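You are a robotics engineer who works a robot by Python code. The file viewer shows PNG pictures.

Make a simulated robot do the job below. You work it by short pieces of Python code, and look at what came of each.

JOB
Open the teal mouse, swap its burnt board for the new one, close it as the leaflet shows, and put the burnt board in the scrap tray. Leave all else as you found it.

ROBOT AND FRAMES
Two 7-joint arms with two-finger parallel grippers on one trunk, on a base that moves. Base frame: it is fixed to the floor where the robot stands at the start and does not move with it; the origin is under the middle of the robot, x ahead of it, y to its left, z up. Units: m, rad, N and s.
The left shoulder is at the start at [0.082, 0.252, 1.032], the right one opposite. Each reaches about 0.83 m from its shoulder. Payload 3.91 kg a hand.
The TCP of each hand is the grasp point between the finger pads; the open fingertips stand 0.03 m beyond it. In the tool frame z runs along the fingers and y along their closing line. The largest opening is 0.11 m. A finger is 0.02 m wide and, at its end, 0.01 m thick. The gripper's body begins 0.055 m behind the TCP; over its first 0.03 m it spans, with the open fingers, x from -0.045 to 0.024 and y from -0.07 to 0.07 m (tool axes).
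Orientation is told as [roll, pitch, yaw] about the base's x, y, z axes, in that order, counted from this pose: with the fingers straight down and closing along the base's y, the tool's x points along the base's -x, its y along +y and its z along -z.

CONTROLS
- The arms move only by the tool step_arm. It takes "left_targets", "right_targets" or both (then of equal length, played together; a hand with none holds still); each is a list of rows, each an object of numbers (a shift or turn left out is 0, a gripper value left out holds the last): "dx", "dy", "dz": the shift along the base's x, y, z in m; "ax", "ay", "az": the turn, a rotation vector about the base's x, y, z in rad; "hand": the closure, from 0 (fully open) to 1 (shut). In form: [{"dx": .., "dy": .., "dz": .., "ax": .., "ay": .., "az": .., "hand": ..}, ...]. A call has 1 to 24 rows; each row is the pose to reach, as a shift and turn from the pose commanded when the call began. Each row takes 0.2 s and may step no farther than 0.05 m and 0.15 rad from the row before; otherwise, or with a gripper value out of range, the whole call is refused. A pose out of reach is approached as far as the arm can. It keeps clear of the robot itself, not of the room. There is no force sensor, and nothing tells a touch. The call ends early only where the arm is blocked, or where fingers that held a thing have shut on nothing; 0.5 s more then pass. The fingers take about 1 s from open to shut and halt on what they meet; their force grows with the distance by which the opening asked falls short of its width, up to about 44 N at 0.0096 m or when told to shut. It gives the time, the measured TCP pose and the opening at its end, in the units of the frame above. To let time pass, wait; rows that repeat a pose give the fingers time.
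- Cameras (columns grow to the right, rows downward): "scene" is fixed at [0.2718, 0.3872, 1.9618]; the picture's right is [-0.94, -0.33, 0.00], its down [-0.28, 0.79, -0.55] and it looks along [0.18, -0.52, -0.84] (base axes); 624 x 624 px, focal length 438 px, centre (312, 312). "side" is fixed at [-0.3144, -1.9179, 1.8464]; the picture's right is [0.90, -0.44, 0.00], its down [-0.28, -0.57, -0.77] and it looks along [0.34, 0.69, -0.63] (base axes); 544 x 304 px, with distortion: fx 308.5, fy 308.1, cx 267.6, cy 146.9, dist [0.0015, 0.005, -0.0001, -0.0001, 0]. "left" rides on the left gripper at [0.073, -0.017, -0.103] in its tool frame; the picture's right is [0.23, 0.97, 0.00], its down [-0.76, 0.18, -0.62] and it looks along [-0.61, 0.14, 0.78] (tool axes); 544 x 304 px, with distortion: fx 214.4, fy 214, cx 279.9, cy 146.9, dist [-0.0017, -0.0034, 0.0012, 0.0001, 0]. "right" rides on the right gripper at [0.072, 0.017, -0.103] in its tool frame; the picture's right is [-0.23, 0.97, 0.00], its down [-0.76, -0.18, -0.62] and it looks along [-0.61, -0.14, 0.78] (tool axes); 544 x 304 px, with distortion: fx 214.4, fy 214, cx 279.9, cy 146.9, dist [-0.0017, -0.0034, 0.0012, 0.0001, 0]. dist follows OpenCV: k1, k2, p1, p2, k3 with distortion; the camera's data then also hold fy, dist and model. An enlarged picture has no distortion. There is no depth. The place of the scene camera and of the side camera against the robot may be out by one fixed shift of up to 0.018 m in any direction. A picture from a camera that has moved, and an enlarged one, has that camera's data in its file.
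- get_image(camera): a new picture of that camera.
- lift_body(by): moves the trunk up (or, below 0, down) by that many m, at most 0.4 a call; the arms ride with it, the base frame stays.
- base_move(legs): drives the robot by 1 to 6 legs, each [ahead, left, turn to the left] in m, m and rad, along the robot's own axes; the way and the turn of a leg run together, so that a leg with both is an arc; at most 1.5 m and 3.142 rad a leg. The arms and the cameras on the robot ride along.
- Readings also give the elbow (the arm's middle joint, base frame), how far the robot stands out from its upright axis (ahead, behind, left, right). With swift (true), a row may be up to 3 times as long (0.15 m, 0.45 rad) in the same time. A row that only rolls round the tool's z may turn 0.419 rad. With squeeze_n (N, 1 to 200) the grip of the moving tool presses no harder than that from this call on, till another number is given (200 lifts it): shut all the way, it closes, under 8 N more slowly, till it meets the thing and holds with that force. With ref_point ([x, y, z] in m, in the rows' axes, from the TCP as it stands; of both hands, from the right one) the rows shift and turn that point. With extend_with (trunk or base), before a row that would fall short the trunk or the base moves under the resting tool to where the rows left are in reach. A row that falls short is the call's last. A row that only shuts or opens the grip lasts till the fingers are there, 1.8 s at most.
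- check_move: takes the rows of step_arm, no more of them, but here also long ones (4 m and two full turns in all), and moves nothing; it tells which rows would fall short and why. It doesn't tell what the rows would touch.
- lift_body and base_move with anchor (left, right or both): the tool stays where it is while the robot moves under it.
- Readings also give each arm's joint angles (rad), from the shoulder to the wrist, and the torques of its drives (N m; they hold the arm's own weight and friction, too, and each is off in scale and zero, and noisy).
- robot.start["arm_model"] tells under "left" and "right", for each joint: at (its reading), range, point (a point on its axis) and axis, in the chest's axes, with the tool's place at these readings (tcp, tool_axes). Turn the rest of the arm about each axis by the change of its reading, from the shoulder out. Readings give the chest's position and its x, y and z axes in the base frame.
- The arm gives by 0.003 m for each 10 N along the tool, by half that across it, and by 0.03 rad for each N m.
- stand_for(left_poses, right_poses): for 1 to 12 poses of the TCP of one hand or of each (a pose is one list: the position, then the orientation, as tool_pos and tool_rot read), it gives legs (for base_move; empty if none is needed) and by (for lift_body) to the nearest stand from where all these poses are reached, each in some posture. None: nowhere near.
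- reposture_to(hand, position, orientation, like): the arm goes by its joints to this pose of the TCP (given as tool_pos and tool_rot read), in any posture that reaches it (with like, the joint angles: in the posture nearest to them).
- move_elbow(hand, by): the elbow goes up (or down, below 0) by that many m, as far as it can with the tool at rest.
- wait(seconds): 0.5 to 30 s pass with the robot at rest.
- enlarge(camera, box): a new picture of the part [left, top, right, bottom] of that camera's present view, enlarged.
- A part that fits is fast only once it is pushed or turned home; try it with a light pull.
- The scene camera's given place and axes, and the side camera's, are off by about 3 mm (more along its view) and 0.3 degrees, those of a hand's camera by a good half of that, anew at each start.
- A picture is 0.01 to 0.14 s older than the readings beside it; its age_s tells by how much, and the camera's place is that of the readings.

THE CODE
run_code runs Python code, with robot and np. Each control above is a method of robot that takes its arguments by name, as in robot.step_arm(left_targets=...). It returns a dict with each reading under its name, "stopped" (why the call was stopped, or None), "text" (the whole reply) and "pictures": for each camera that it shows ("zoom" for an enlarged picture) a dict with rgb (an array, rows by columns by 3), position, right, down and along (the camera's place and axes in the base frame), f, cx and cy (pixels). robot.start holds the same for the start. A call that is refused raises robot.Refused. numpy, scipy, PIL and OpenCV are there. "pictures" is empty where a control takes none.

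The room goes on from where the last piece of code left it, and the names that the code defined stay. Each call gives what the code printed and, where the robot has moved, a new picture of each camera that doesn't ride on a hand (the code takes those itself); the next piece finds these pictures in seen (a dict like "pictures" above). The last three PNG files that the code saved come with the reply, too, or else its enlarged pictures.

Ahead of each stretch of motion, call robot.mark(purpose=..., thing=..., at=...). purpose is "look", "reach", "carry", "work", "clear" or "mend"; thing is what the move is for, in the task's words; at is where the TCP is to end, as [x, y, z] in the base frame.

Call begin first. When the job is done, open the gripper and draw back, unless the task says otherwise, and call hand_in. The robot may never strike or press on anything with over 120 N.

Request:
begin()

```text
The code runs in /workdir/runs/start0.
time: 0.0
left_tool_pos: [0.3793, 0.2079, 1.0418]
left_tool_rot: [0.0, 0.0, 0.002]
left_finger_gap: 0.1098
left_joint angles: [2.621, 0.88, -1.417, 2.14, -1.037, 1.819, -1.787]
left_joint torques: [13.15, -3.34, 6.62, -3.38, 0.06, 0.0, 0.19]
left_elbow: [0.2913, 0.4882, 1.1406]
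right_tool_pos: [0.3364, -0.1454, 1.0433]
right_tool_rot: [-0.001, -0.002, 0.0]
right_finger_gap: 0.1102
right_joint angles: [2.304, 0.588, -0.979, 2.211, -1.035, 2.011, -1.36]
right_joint torques: [14.45, -0.95, 5.89, -2.63, 0.0, 0.06, 0.05]
right_elbow: [0.3659, -0.4161, 1.0906]
trunk travel left (down, up): [-0.293, 0.221]
robot x, y, heading: [0.0022, -0.0023, 0.001]
stands out: [0.438, 0.317, 0.557, 0.492]
chest position: [0.0651, -0.0007, 1.0447]
chest axes: [[0.8294, 0.0, -0.5586], [0.0, 1.0, 0.0], [0.5586, 0.0, 0.8294]]
at 0 s; pictures: scene, side
```

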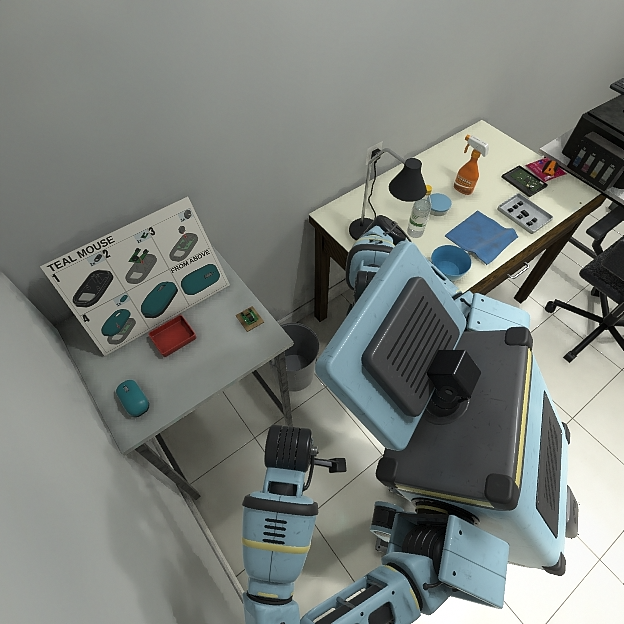

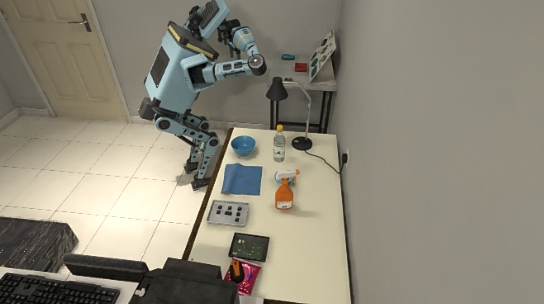

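```python
from PIL import Image
import cv2
def save(p,name,scale=1):
    im=Image.fromarray(p['rgb'])
    if scale!=1: im=im.resize((int(im.width*scale),int(im.height*scale)),Image.LANCZOS)
    im.save(name)
print(robot.start.keys())
r=robot.enlarge(camera='scene',box=[35,185,235,365]); 
print(r['text'])
z=r['pictures']['zoom']; print(z['rgb'].shape,{k:v for k,v in z.items() if k!='rgb'})
save(z,'a.png',1.5)
r=robot.enlarge(camera='scene',box=[90,290,290,450]); save(r['pictures']['zoom'],'b.png',1.5)
print(robot.start['arm_model'])
```

```text
dict_keys(['stopped', 'text', 'time', 'left_tool_pos', 'left_tool_rot', 'left_finger_gap', 'left_joint angles', 'left_joint torques', 'left_elbow', 'right_tool_pos', 'right_tool_rot', 'right_finger_gap', 'right_joint angles', 'right_joint torques', 'right_elbow', 'trunk travel left (down, up)', 'robot x, y, heading', 'stands out', 'chest position', 'chest axes', 'pictures', 'arm_model'])
3.12 times; it has an f, cx and cy of its own
(624, 624, 3) {'position': array([0.2718, 0.3872, 1.9618]), 'right': array([-0.9433, -0.332 ,  0.    ]), 'down': array([-0.278 ,  0.7897, -0.5469]), 'along': array([ 0.1816, -0.5158, -0.8372]), 'f': 1367.8, 'cx': 864.2, 'cy': 427.4, 'age_s': 0.117}
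{'left': {'at': [2.62218, 0.87877, -1.41756, 2.14012, -1.0369, 1.81881, -1.78652], 'range': [[-1.15192, 2.96706], [-0.40143, 2.56563], [-2.56563, 2.56563], [0.03491, 2.51327], [-2.86234, 2.86234], [-2.00713, 2.00713], [-3.00197, 3.00197]], 'point': [[0.02, 0.182, 0.0], [0.02, 0.252, 0.0], [0.0516, 0.3289, 0.0553], [0.1328, 0.4893, 0.2064], [0.1482, 0.4056, 0.264], [0.1557, 0.2079, 0.3311], [0.1865, 0.2078, 0.2855]], 'axis': [[0.0, -1.0, 0.0], [-0.8681, 0.0, 0.4964], [-0.3167, -0.77, -0.5539], [0.9163, -0.0974, -0.3885], [-0.0357, 0.9462, -0.3216], [0.8097, 0.216, 0.5456], [-0.5591, 0.0013, 0.8291]], 'slides': [False, False, False, False, False, False, False], 'tcp': [0.2619, 0.2077, 0.1736], 'tool_axes': [[-0.8291, -0.0019, -0.5591], [-0.0009, 1.0, -0.0022], [0.5591, -0.0013, -0.8291]]}, 'right': {'at': [2.30349, 0.58853, -0.97843, 2.21203, -1.03463, 2.00992, -1.35996], 'range': [[-1.15192, 2.96706], [-0.40143, 2.56563], [-2.56563, 2.56563], [0.03491, 2.51327], [-2.86234, 2.86234], [-2.00713, 2.00713], [-3.00197, 3.00197]], 'point': [[0.02, -0.182, 0.0], [0.02, -0.252, 0.0], [0.0817, -0.3074, 0.0555], [0.2248, -0.4161, 0.2068], [0.2003, -0.33, 0.2575], [0.1179, -0.1452, 0.309], [0.1486, -0.1452, 0.2634]], 'axis': [[0.0, -1.0, 0.0], [0.6689, 0.0, -0.7433], [0.6182, -0.5552, 0.5564], [-0.7854, -0.4644, 0.4093], [-0.3947, 0.885, 0.2467], [-0.8111, -0.2095, -0.5461], [0.5585, -0.0001, -0.8295]], 'slides': [False, False, False, False, False, False, False], 'tcp': [0.224, -0.1452, 0.1514], 'tool_axes': [[-0.8295, -0.0002, -0.5585], [-0.0001, 1.0, -0.0001], [0.5585, -0.0001, -0.8295]]}}
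at 0 s; pictures: a.png, b.png
```

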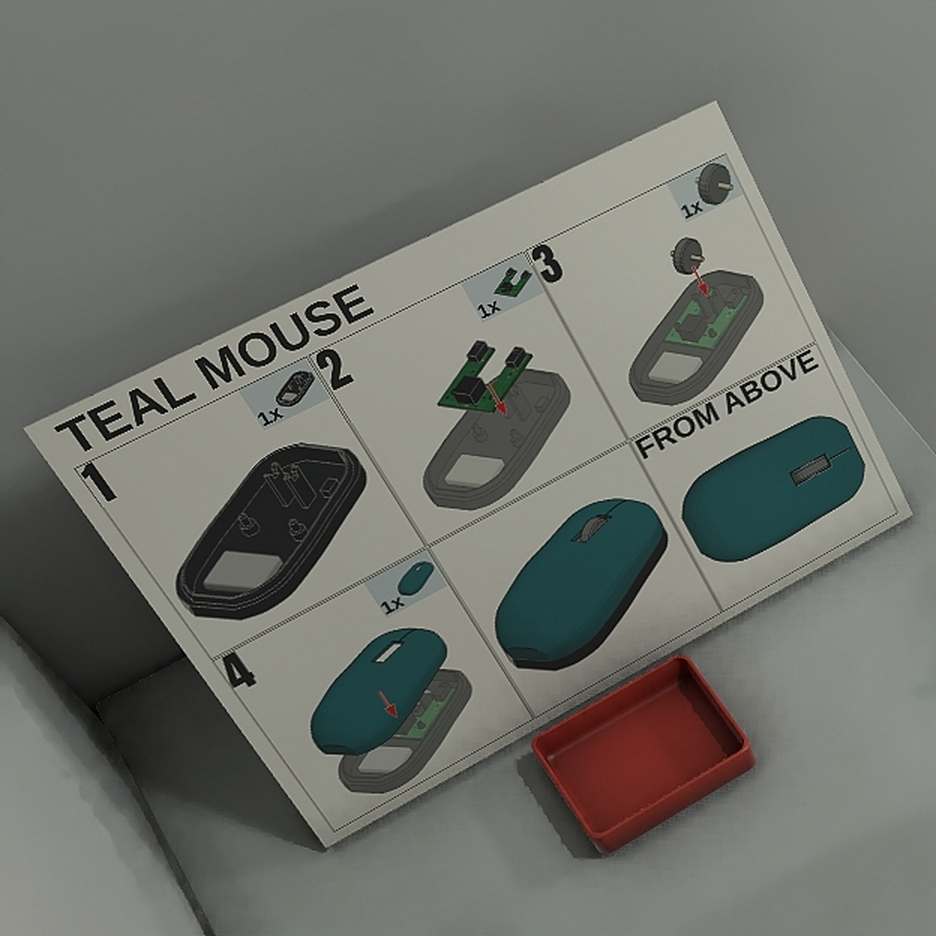

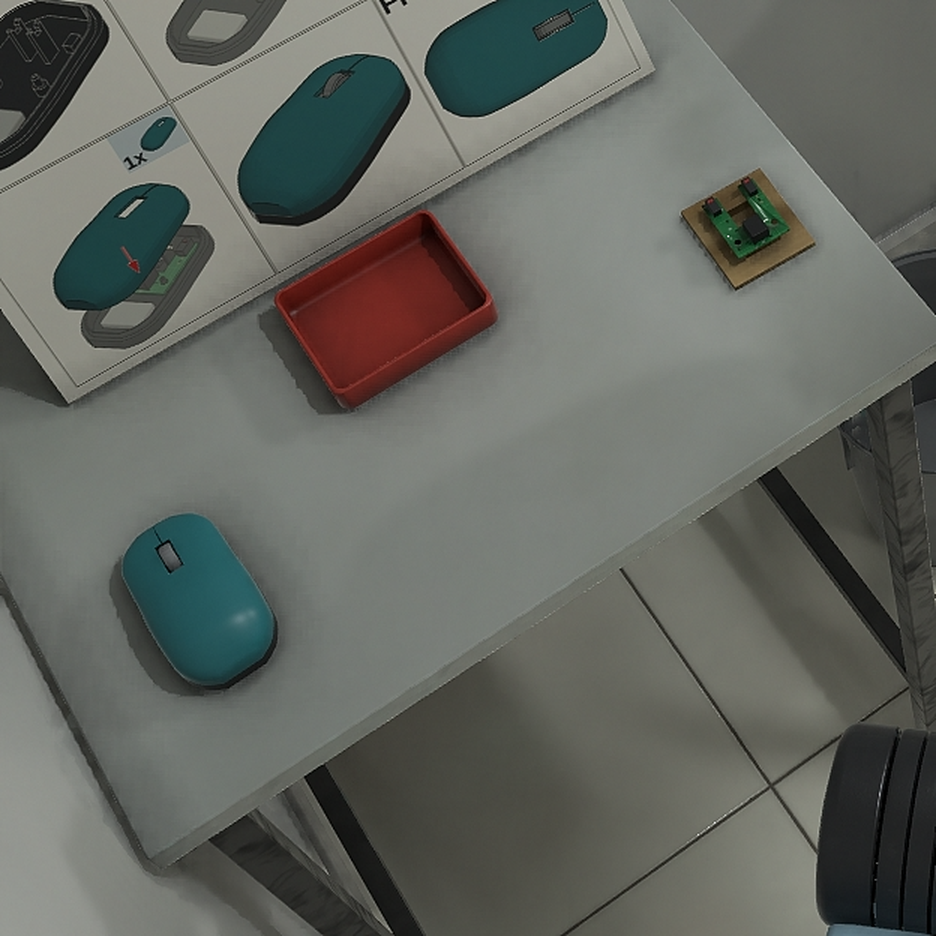

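```python
def zoom(cam,box,name=None,scale=1.5):
    r=robot.enlarge(camera=cam,box=box); z=r['pictures']['zoom']
    if name: save(z,name,scale)
    return z
z=zoom('scene',[60,255,124,319],'a.png')
z=zoom('scene',[110,225,174,289],'b.png')
z=zoom('scene',[150,205,214,269],'c.png')
```

```text
at 0 s; pictures: a.png, b.png, c.png
```

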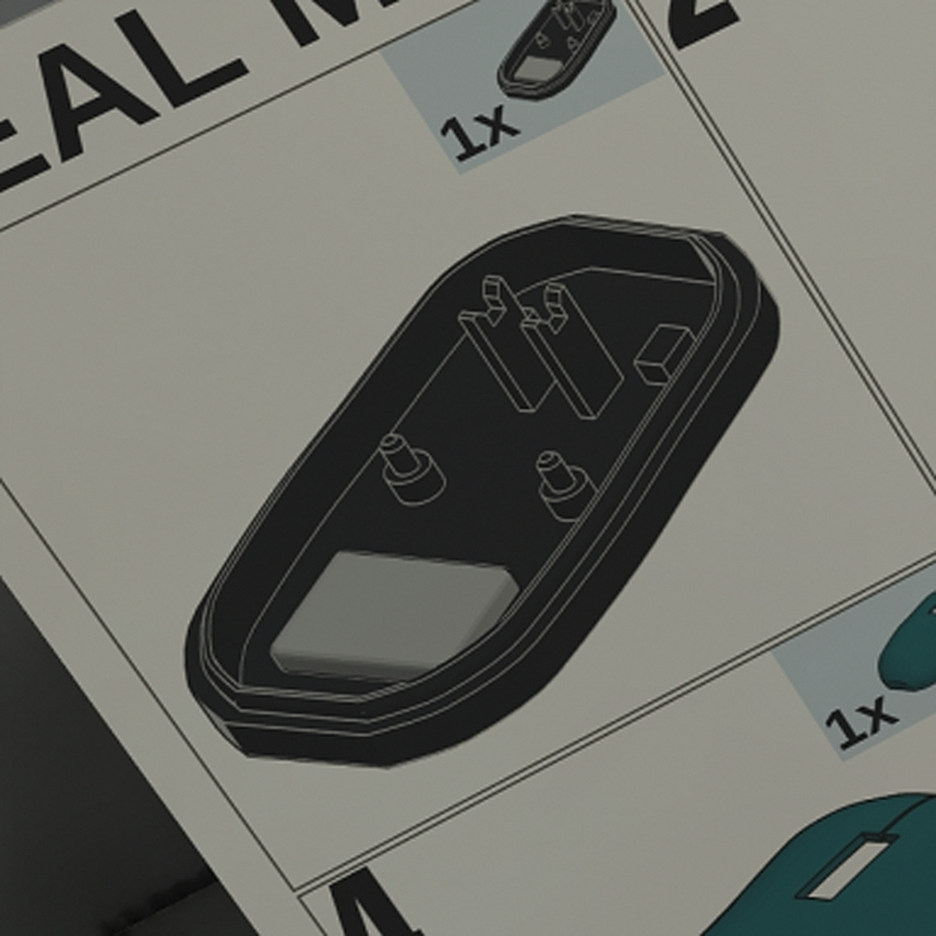

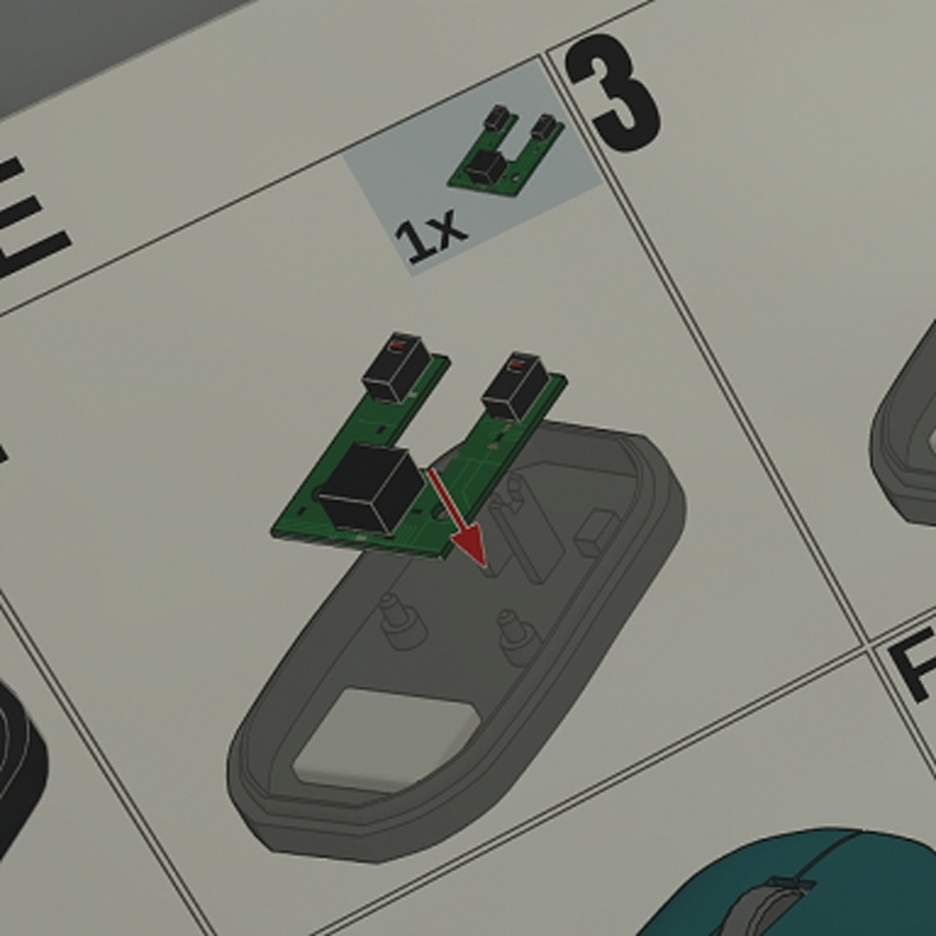

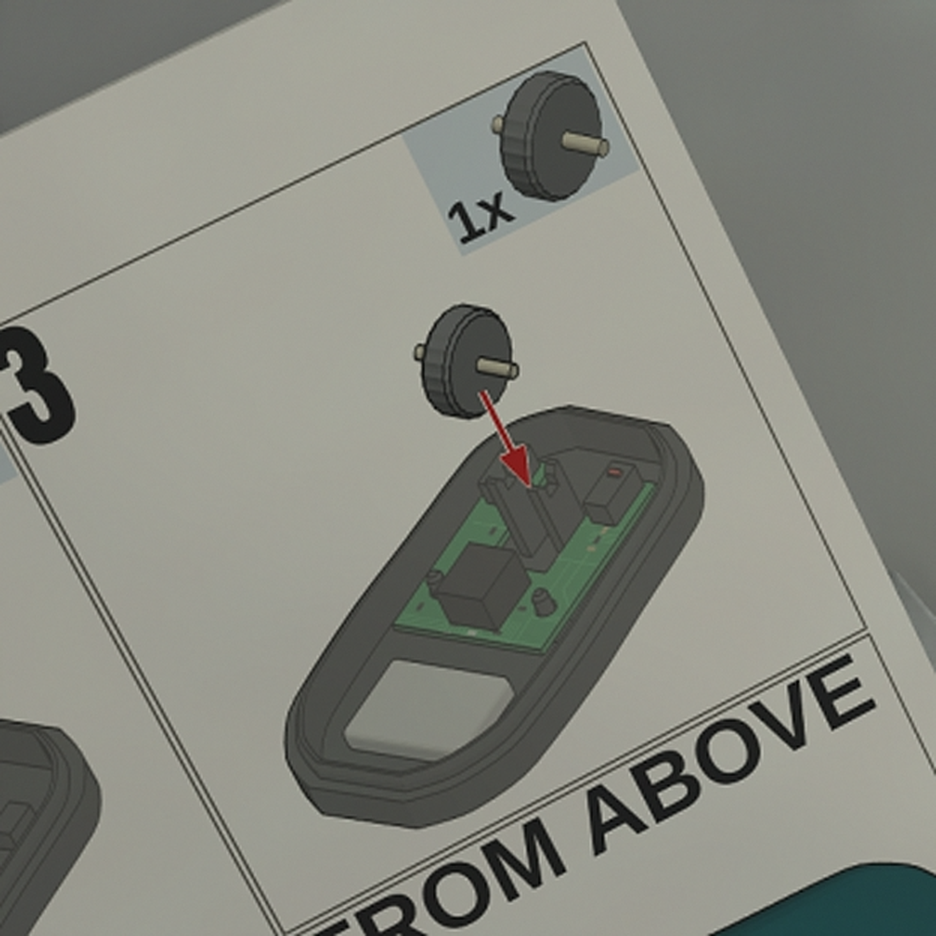

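```python
z=zoom('scene',[90,285,160,355],'a.png')
zm=zoom('scene',[102,368,162,428],'b.png')
zb=zoom('scene',[225,295,273,343],'c.png')
```

```text
at 0 s; pictures: a.png, b.png, c.png
```

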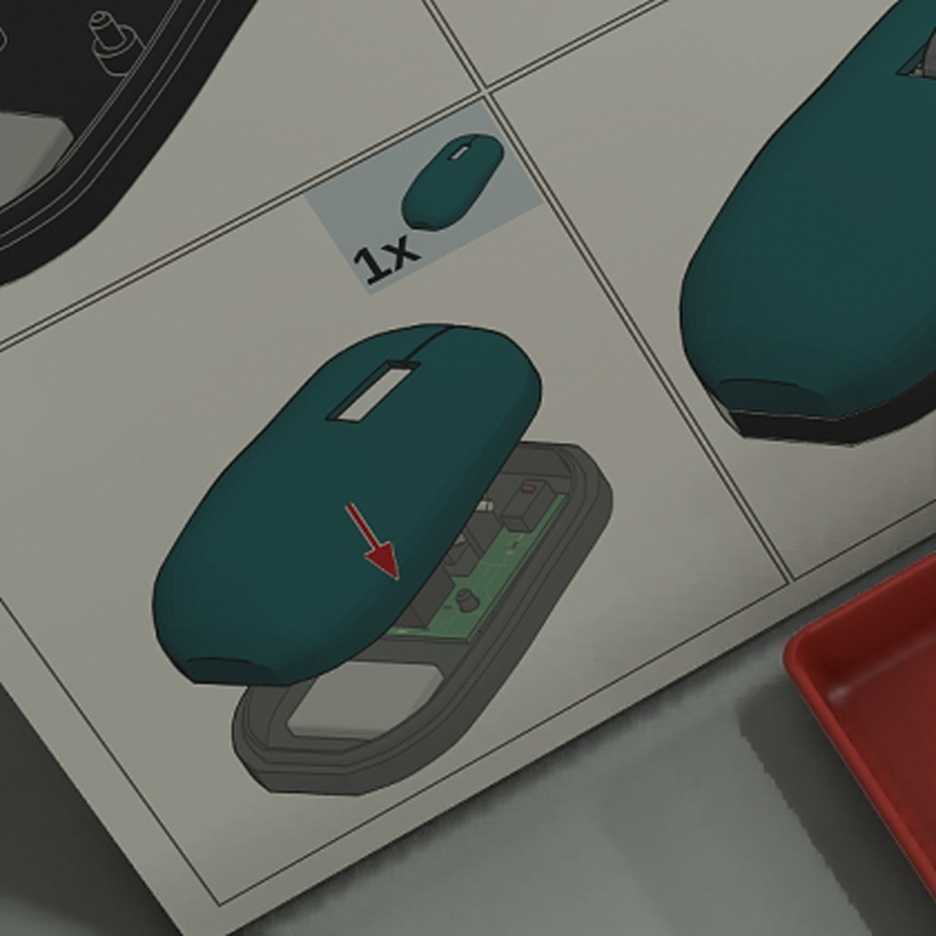

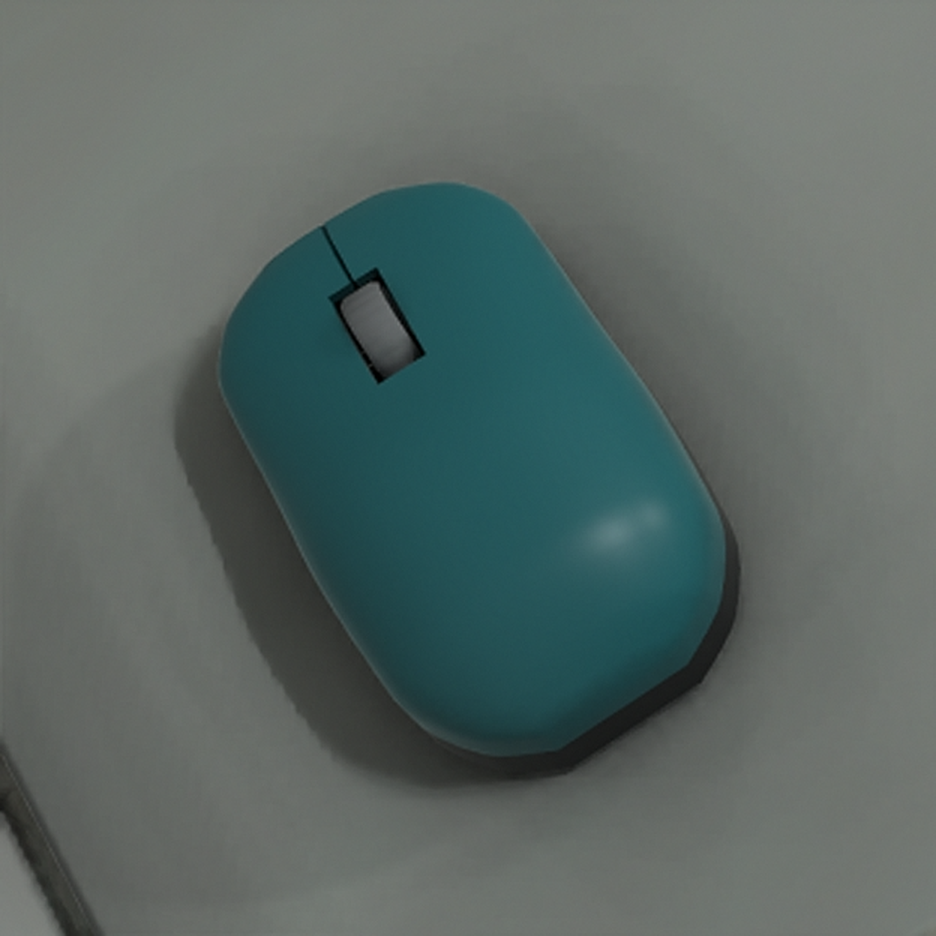

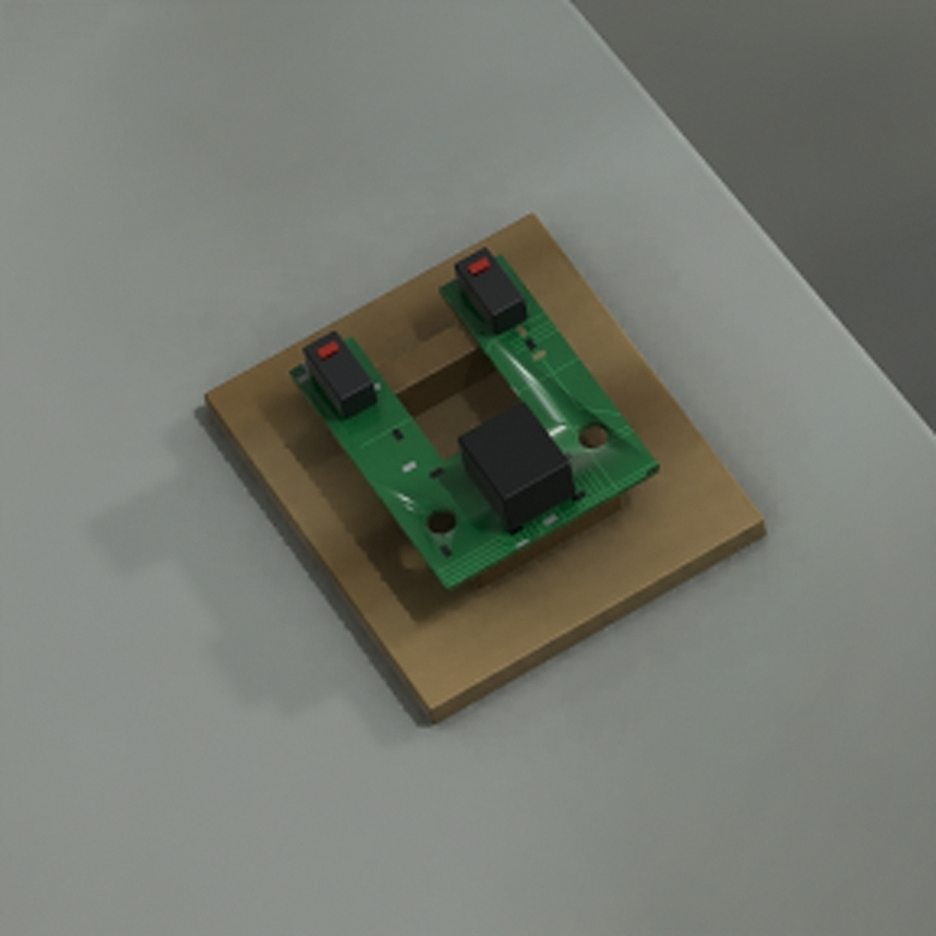

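```python
zs=zoom('side',[262,25,352,105],'a.png')
r=robot.get_image(camera='left'); print(r['text']); L0=r['pictures']['left']; save(L0,'b.png',2)
r=robot.get_image(camera='right'); R0=r['pictures']['right']; save(R0,'c.png',2)
for p in (zs,L0,R0): print({k:v for k,v in p.items() if k!='rgb'})
```

```text
taken
{'position': array([-0.3144, -1.9179,  1.8464]), 'right': array([ 0.8967, -0.4427,  0.    ]), 'down': array([-0.281 , -0.5691, -0.7727]), 'along': array([ 0.3421,  0.6929, -0.6347]), 'f': 1183.4, 'cx': 120.9, 'cy': 468.0, 'age_s': 0.098}
{'position': array([0.3073, 0.1908, 1.1435]), 'right': array([-0.2298,  0.9732, -0.0022]), 'down': array([0.7619, 0.1813, 0.6218]), 'along': array([ 0.6055,  0.1412, -0.7832]), 'f': 214.4, 'cx': 279.9, 'cy': 146.9, 'fy': 214.0, 'dist': array([-0.0017, -0.0034,  0.0012,  0.0001,  0.    ]), 'model': 'radial', 'age_s': 0.128}
{'position': array([ 0.2624, -0.1301,  1.1478]), 'right': array([ 0.2264,  0.9741, -0.0011]), 'down': array([ 0.7614, -0.1762,  0.624 ]), 'along': array([ 0.6076, -0.142 , -0.7815]), 'f': 214.4, 'cx': 279.9, 'cy': 146.9, 'fy': 214.0, 'dist': array([-0.0017, -0.0034,  0.0012,  0.0001,  0.    ]), 'model': 'radial', 'age_s': 0.098}
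at 0 s; pictures: a.png, b.png, c.png
```

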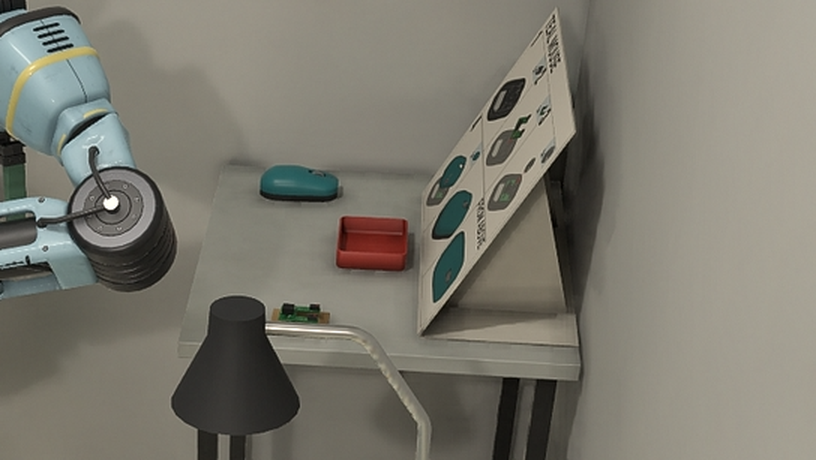

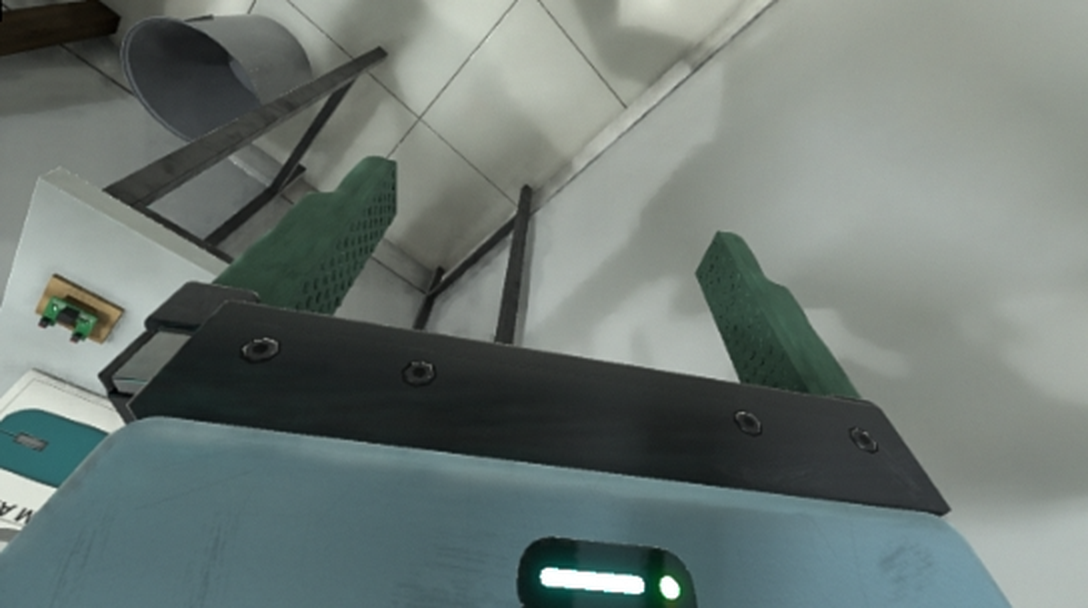

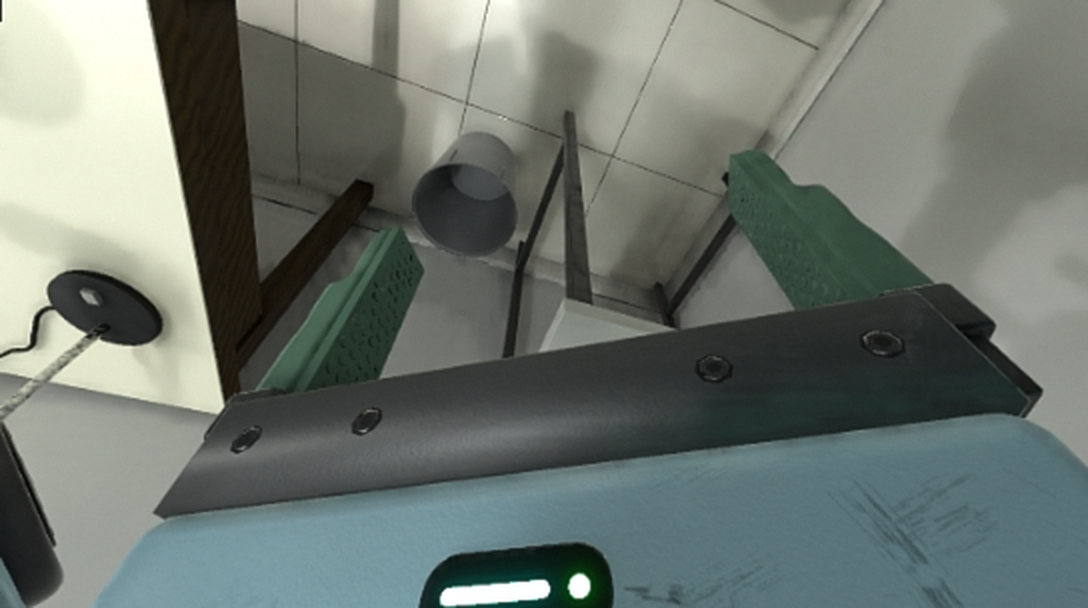

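```python
def ray(p,u,v):
    f=p['f']; fy=p.get('fy',f)
    x=(u-p['cx'])/f; y=(v-p['cy'])/fy
    if p.get('dist') is not None:
        K=np.array([[f,0,p['cx']],[0,fy,p['cy']],[0,0,1.]])
        x,y=cv2.undistortPoints(np.array([[[u,v]]],float),K,np.array(p['dist'],float))[0,0]
    d=np.array(p['along'])+x*np.array(p['right'])+y*np.array(p['down'])
    return np.array(p['position'],float),d/np.linalg.norm(d)
def onz(p,u,v,z):
    o,d=ray(p,u,v); return o+d*(z-o[2])/d[2]
def proj(p,P):
    P=np.atleast_2d(P)-np.array(p['position'])
    c=np.c_[P@p['right'],P@p['down'],P@p['along']]
    f=p['f']; fy=p.get('fy',f)
    if p.get('dist') is not None:
        K=np.array([[f,0,p['cx']],[0,fy,p['cy']],[0,0,1.]])
        return cv2.projectPoints(c.reshape(-1,1,3),np.zeros(3),np.zeros(3),K,np.array(p['dist'],float))[0].reshape(-1,2)
    return np.c_[p['cx']+f*c[:,0]/c[:,2],p['cy']+fy*c[:,1]/c[:,2]]
def tri(*obs):
    A=np.zeros((3,3));b=np.zeros(3);rs=[]
    for p,u,v in obs:
        o,d=ray(p,u,v); M=np.eye(3)-np.outer(d,d); A+=M; b+=M@o; rs.append((o,M))
    X=np.linalg.solve(A,b)
    return X,[float(np.linalg.norm(M@(X-o))) for o,M in rs]
np.set_printoptions(precision=4,suppress=True)
zs1=zoom('side',[274,45,314,75],'a.png',2); print(zs1['rgb'].shape)
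zs2=zoom('side',[268,62,308,92],'b.png',2)
zl=zoom('left',[0,120,100,190],'c.png',2);print(zl['rgb'].shape)
```

```text
(307, 544, 3)
(307, 544, 3)
at 0 s; pictures: a.png, b.png, c.png
```

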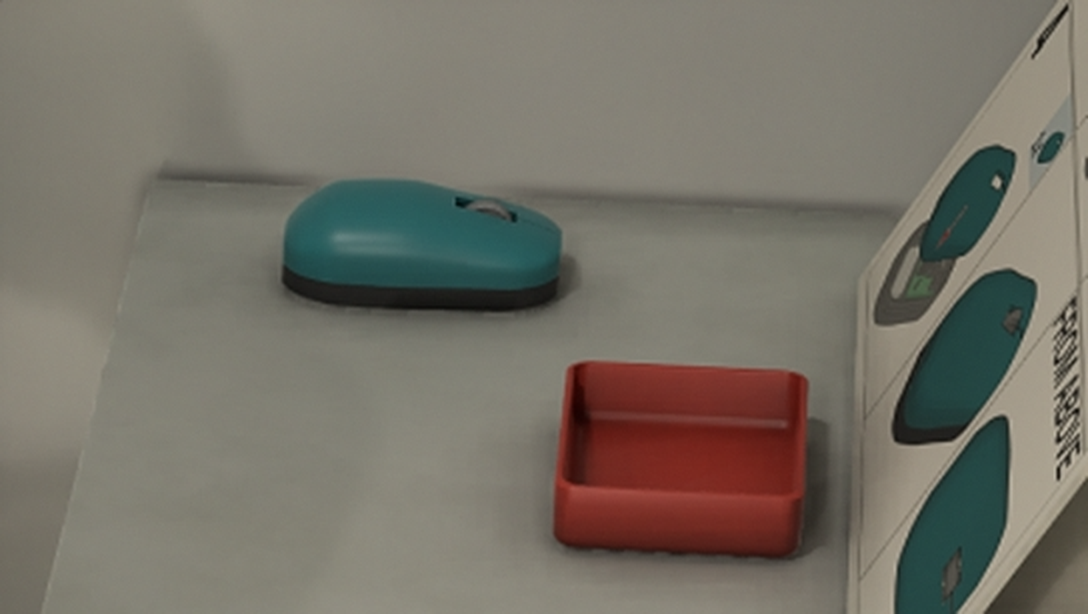

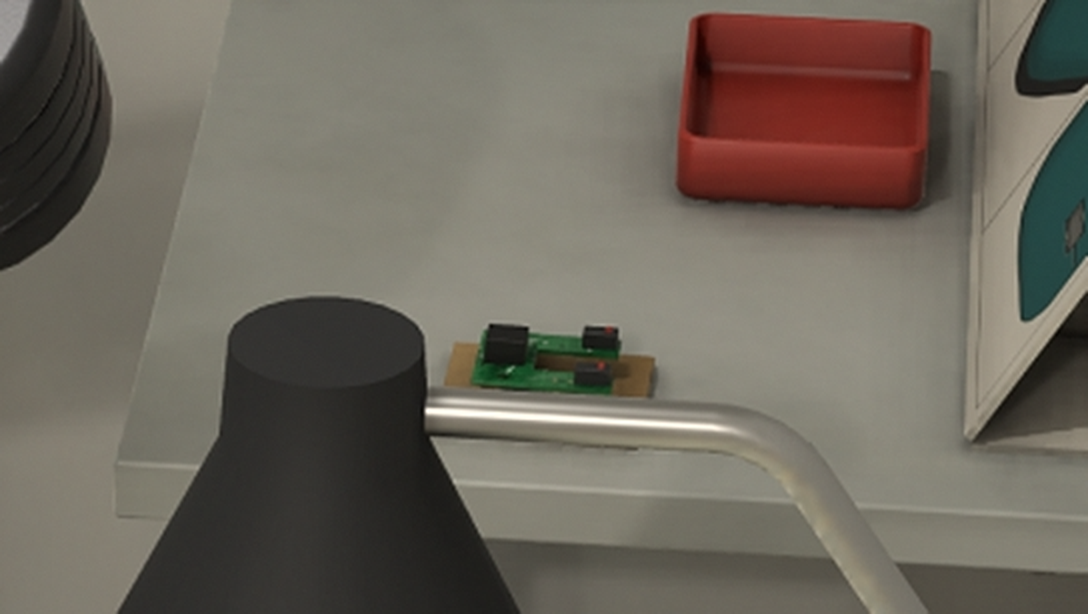

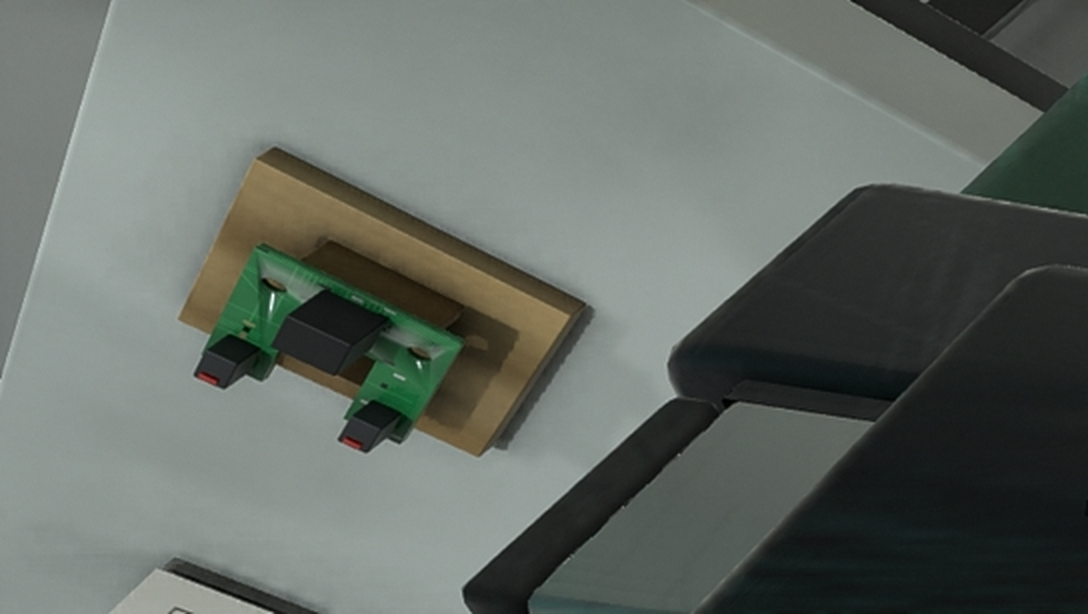

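```python
def O(p,u,v,s): return (p,u/s,v/s)
# red buttons
print('btnR sc-left',tri(O(zb,479,266,1.5),O(zl,208,378,2)),'sc-side',tri(O(zb,479,266,1.5),O(zs2,601,366,2)))
print('btnL sc-left',tri(O(zb,328,349,1.5),O(zl,352,442,2)),'sc-side',tri(O(zb,328,349,1.5),O(zs2,610,329,2)))
print('holeR',tri(O(zb,594,436,1.5),O(zl,274,285,2)))
print('holeL',tri(O(zb,441,521,1.5),O(zl,419,353,2)))
print('card nearR top',tri(O(zb,764,519,1.5),O(zl,257,159,2)))
print('card nearL top',tri(O(zb,431,711,1.5),O(zl,572,315,2)))
print('card farL top',tri(O(zb,204,396,1.5),O(zl,479,456,2)), tri(O(zb,204,396,1.5),O(zs2,655,356,2)))
print('card farR top',tri(O(zb,532,213,1.5),O(zl,178,318,2)))
print('wheel',tri(O(zm,378,326,1.5),O(zs1,490,203,2)))
S0=robot.start['pictures']['scene']
print('table corner near right',tri((S0,292.5,342),O(zs2,117,463,2)),tri((S0,292.5,342),O(L0,40,178,2)))
print('table corner near left',tri((S0,122,452),O(zs1,157,178,2)))
```

```text
btnR sc-left (array([ 0.706 , -0.2532,  0.8316]), [0.004304261359404988, 0.004304261359404969]) sc-side (array([ 0.6934, -0.2445,  0.8507]), [0.002546874051486105, 0.002546874051485858])
btnL sc-left (array([ 0.7219, -0.2307,  0.8316]), [0.004337338914639926, 0.004337338914639888]) sc-side (array([ 0.7093, -0.2226,  0.8508]), [0.0024249455931653736, 0.0024249455931653185])
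holeR (array([ 0.6785, -0.2336,  0.8249]), [0.004304894188221113, 0.004304894188220838])
holeL (array([ 0.6946, -0.2111,  0.8248]), [0.004214401916088287, 0.004214401916088244])
card nearR top (array([ 0.6512, -0.2346,  0.8133]), [0.0043750349054722, 0.004375034905471899])
card nearL top (array([ 0.6857, -0.1841,  0.8141]), [0.004308527032960915, 0.004308527032960889])
card farL top (array([ 0.7437, -0.2255,  0.814 ]), [0.004369891603404031, 0.004369891603403962]) (array([ 0.7309, -0.2176,  0.8336]), [0.002373051509221568, 0.002373051509221955])
card farR top (array([ 0.7092, -0.2762,  0.8131]), [0.0042270062989609915, 0.004227006298960892])
wheel (array([0.8985, 0.1085, 0.8594]), [0.0021966260004882415, 0.00219662600048848])
table corner near right (array([ 0.5356, -0.1925,  0.8259]), [0.0018149596462823017, 0.0018149596462823385]) (array([ 0.5441, -0.2007,  0.8076]), [0.003087136471218264, 0.0030871364712184153])
table corner near left (array([0.8302, 0.254 , 0.8282]), [0.0033325163743985974, 0.0033325163743987696])
at 0 s; pictures: none, as the robot has not moved
```

```python
za=zoom('side',[130,0,290,110],'a.png',2)
zb2=zoom('side',[130,90,290,210],'b.png',2)
zc=zoom('scene',[90,380,334,624],'c.png',1.5)
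```

```text
at 0 s; pictures: a.png, b.png, c.png
```

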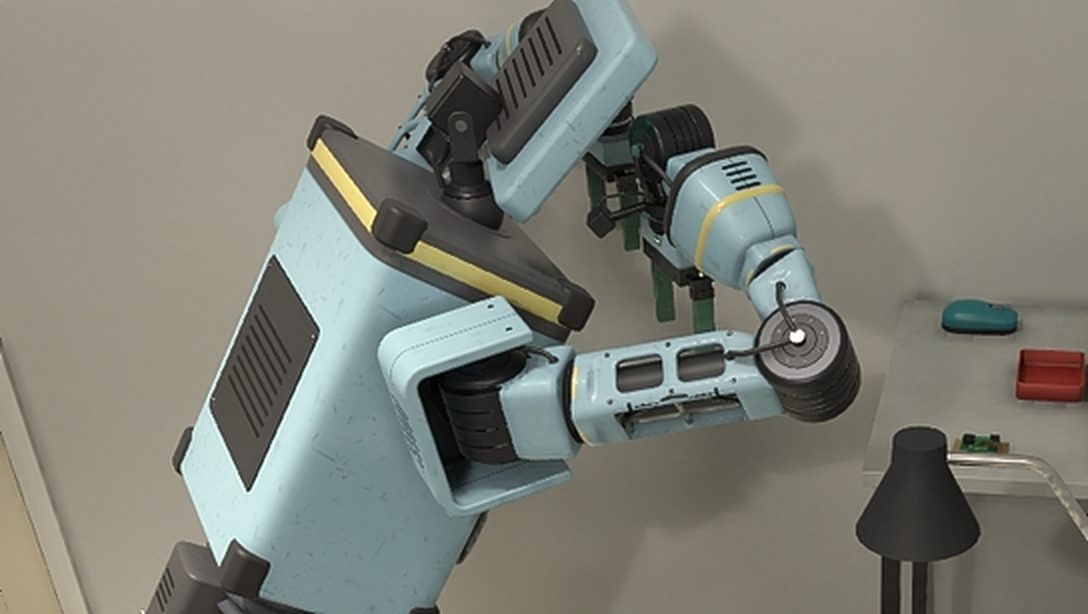

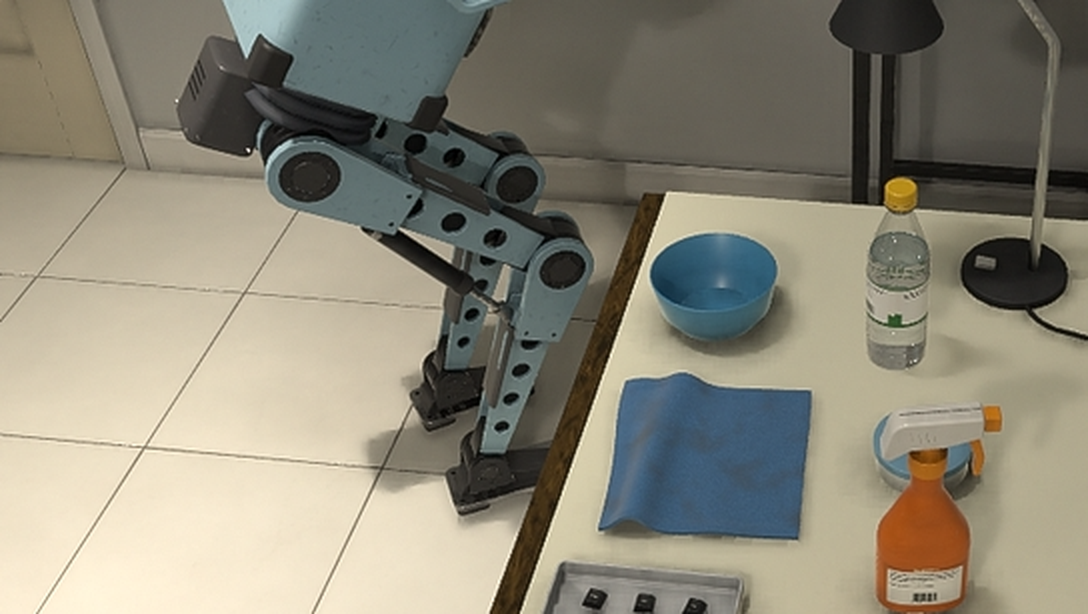

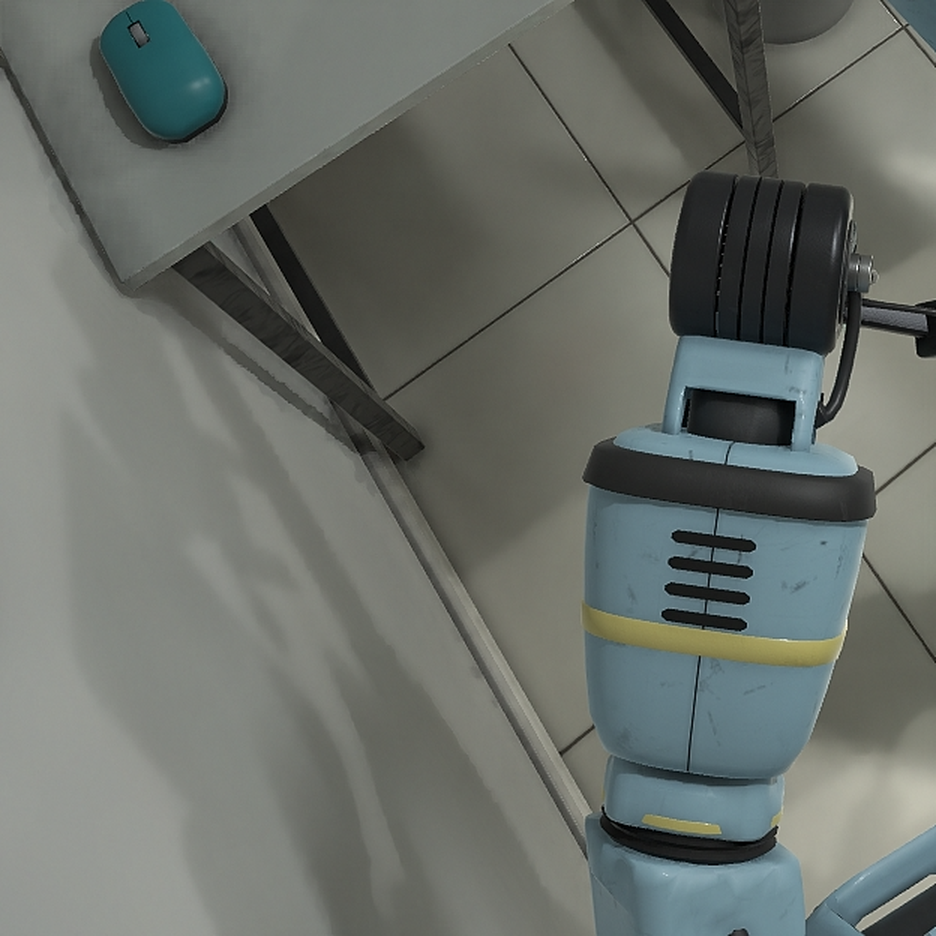

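```python
print(onz(zc,631/1.5,222/1.5,0),onz(L0,419/2,117/2,0),onz(R0,611/2,157/2,0),onz(R0,466/2,103/2,0))
zl2=zoom('left',[0,60,80,120],'a.png',2)
zr2=zoom('right',[250,120,330,180],'b.png',2)
zs3=zoom('scene',[265,315,325,375],'c.png',1.5)
```

```text
[ 0.7167 -0.0973 -0.    ] [ 0.7092 -0.0885  0.    ] [ 0.7196 -0.0941 -0.    ] [ 0.4981 -0.4297  0.    ]
at 0 s; pictures: a.png, b.png, c.png
```

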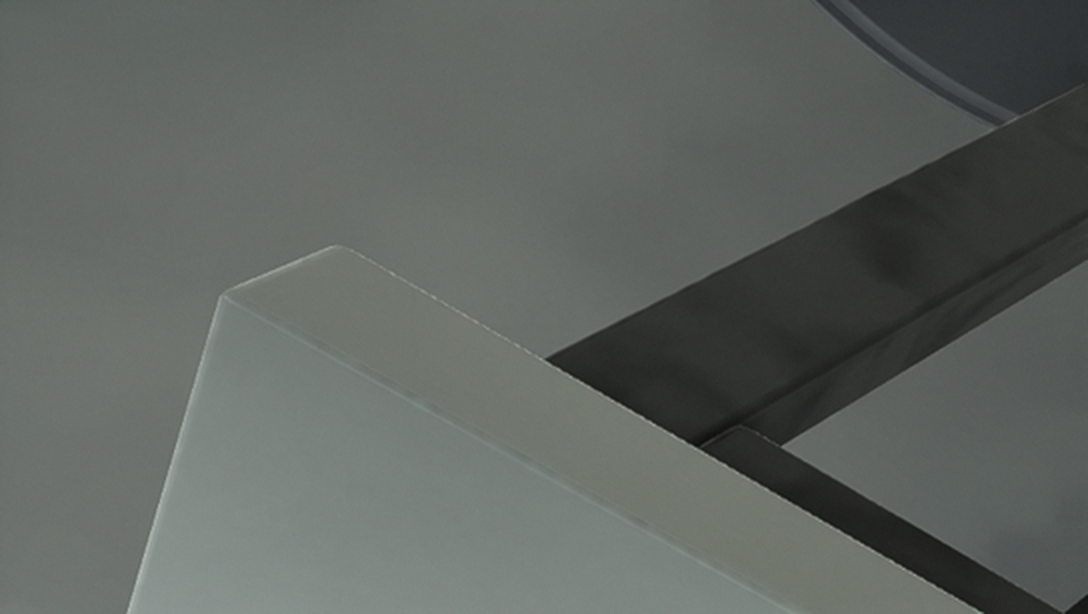

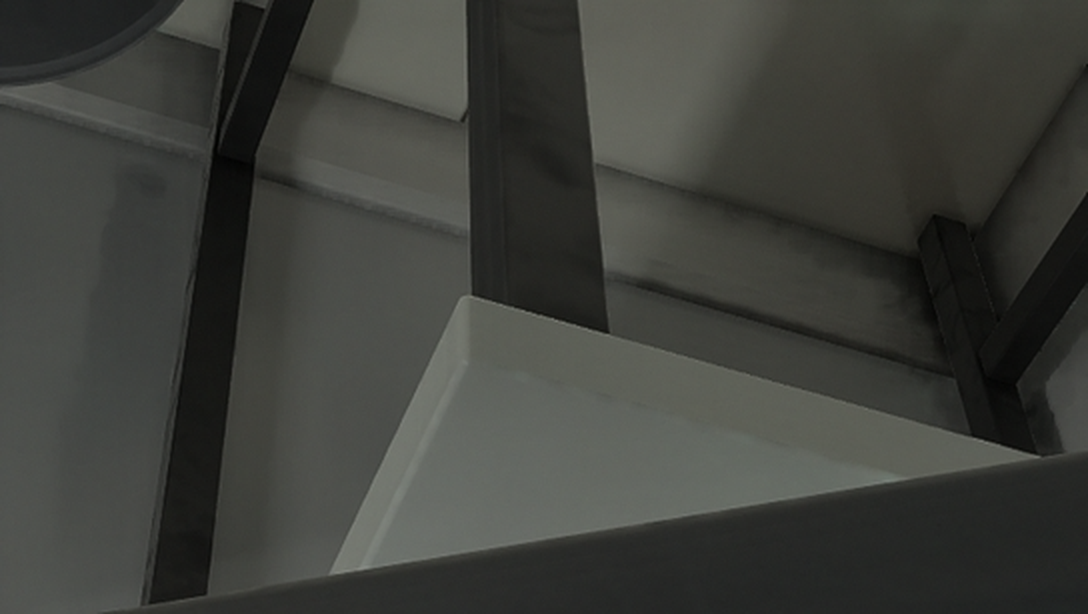

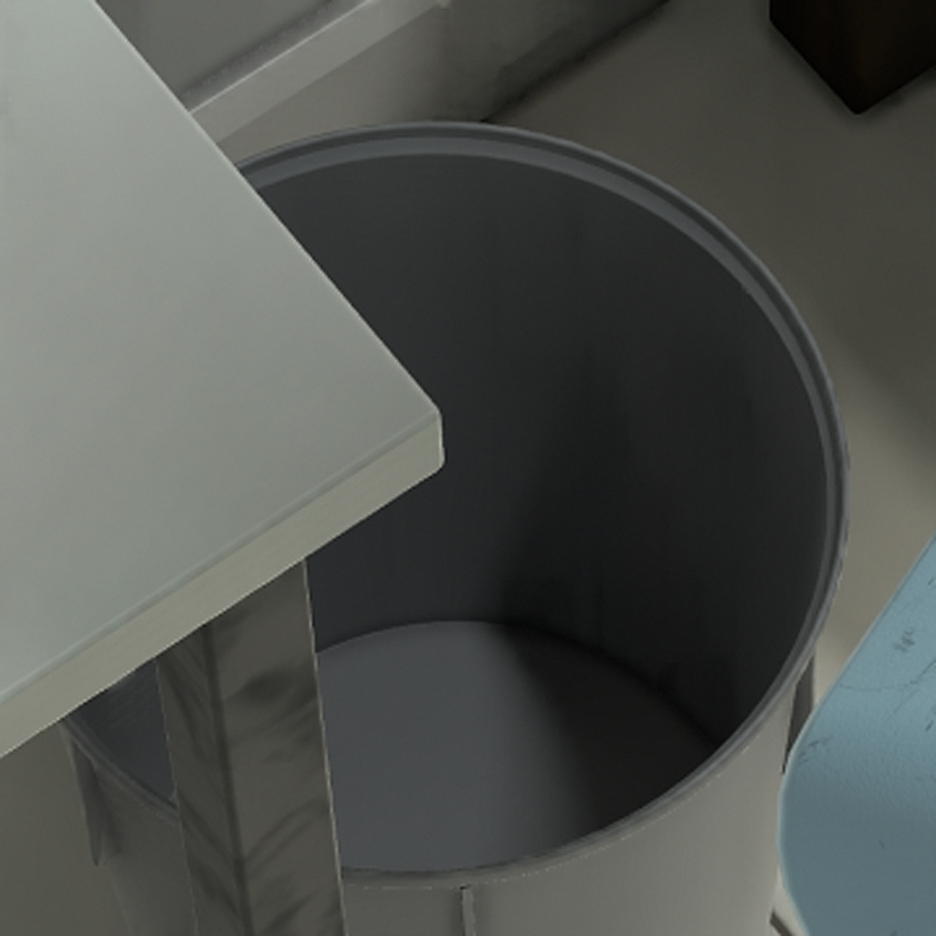

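```python
Ch,e=tri(O(zl2,222,295,2),O(zr2,465,359,2));print(Ch,e)
Cs,e=tri(O(zs3,440,412,1.5),O(zs2,117,463,2));print(Cs,e,Ch-Cs)
dS=Ch-Cs
zt=Cs[2]
A=onz(zc,122/1.5,280/1.5,zt); print(A)
vv=A-Cs; vv/=np.linalg.norm(vv); TH=np.arctan2(vv[1],vv[0])-np.pi/2; print('heading',TH,np.degrees(TH))
U=np.array([np.cos(TH),np.sin(TH),0]);V=np.array([-np.sin(TH),np.cos(TH),0]);Z=np.array([0,0,1.])
def uv(P): P=np.array(P); return np.array([P@U,P@V,P[2]])
def xy(u,v,z): return u*U+v*V+z*Z
print('corners',uv(Cs+dS),uv(A+dS))
print('leaflet bottom',uv(onz(S0,104.5,366.5-10,zt)+dS),uv(onz(S0,230,284,zt)+dS))
print('leaflet top',uv(tri((S0,40,265),O(zs,556,8,1.5))[0]+dS),uv(tri((S0,188,196),O(zs,576,133,1.5))[0]+dS))
print('tray',uv(onz(S0,172,336,zt+.03)+dS))
print('mouse',uv(onz(zm,470/1.5,470/1.5,zt+.02)+dS))
print('board',uv(onz(zb,515/1.5,450/1.5,zt+.03)+dS))
# cream table
D0=robot.start['pictures']['side']
X,e=tri((S0,309,214),(D0,336,134));print('cream corner',uv(X),e)
print('cream near',uv(onz(zb2,643/2,193/2,X[2])))
print('lamp head',uv(tri((S0,412,163),(D0,277,79))[0]))
print('bottle top',uv(tri((S0,428,187),(D0,280,127))[0]))
print('baseboard',uv(onz(zc,560/1.5,752/1.5,0)),uv(onz(L0,626/2,107/2,0)))
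print('leg',uv(onz(zc,425/1.5,447/1.5,0)))
s=robot.start
for k in ['left_elbow','right_elbow','left_tool_pos','right_tool_pos']: print(k,uv(s[k]))
```

```text
[ 0.541  -0.1903  0.8162] [0.0008679755638600986, 0.0008679755638604058]
[ 0.5343 -0.1946  0.8271] [0.0015580200043758205, 0.001558020004375643] [ 0.0067  0.0044 -0.0109]
[0.8334 0.2552 0.8271]
heading -0.5866632937484008 -33.61333072702702
corners [0.5559 0.1411 0.8162] [0.5559 0.6812 0.8162]
leaflet bottom [0.8461 0.6075 0.8162] [0.8525 0.1807 0.8162]
leaflet top [0.9872 0.6035 1.0836] [0.9929 0.1838 1.0822]
tray [0.7698 0.4211 0.8462]
mouse [0.6669 0.5954 0.8362]
board [0.6829 0.2035 0.8462]
cream corner [ 1.0159 -0.2693  0.7451] [0.0006517652651078736, 0.000651765265107813]
cream near [ 0.3746 -0.2885  0.7451]
lamp head [ 0.6716 -0.3866  1.1409]
bottle top [ 0.7025 -0.5359  0.957 ]
baseboard [0.2447 0.6626 0.    ] [0.2365 0.6626 0.    ]
leg [0.578  0.6302 0.    ]
left_elbow [-0.0277  0.5678  1.1406]
right_elbow [ 0.5351 -0.144   1.0906]
left_tool_pos [0.2008 0.3831 1.0418]
right_tool_pos [0.3606 0.0651 1.0433]
at 0 s; pictures: none, as the robot has not moved
```

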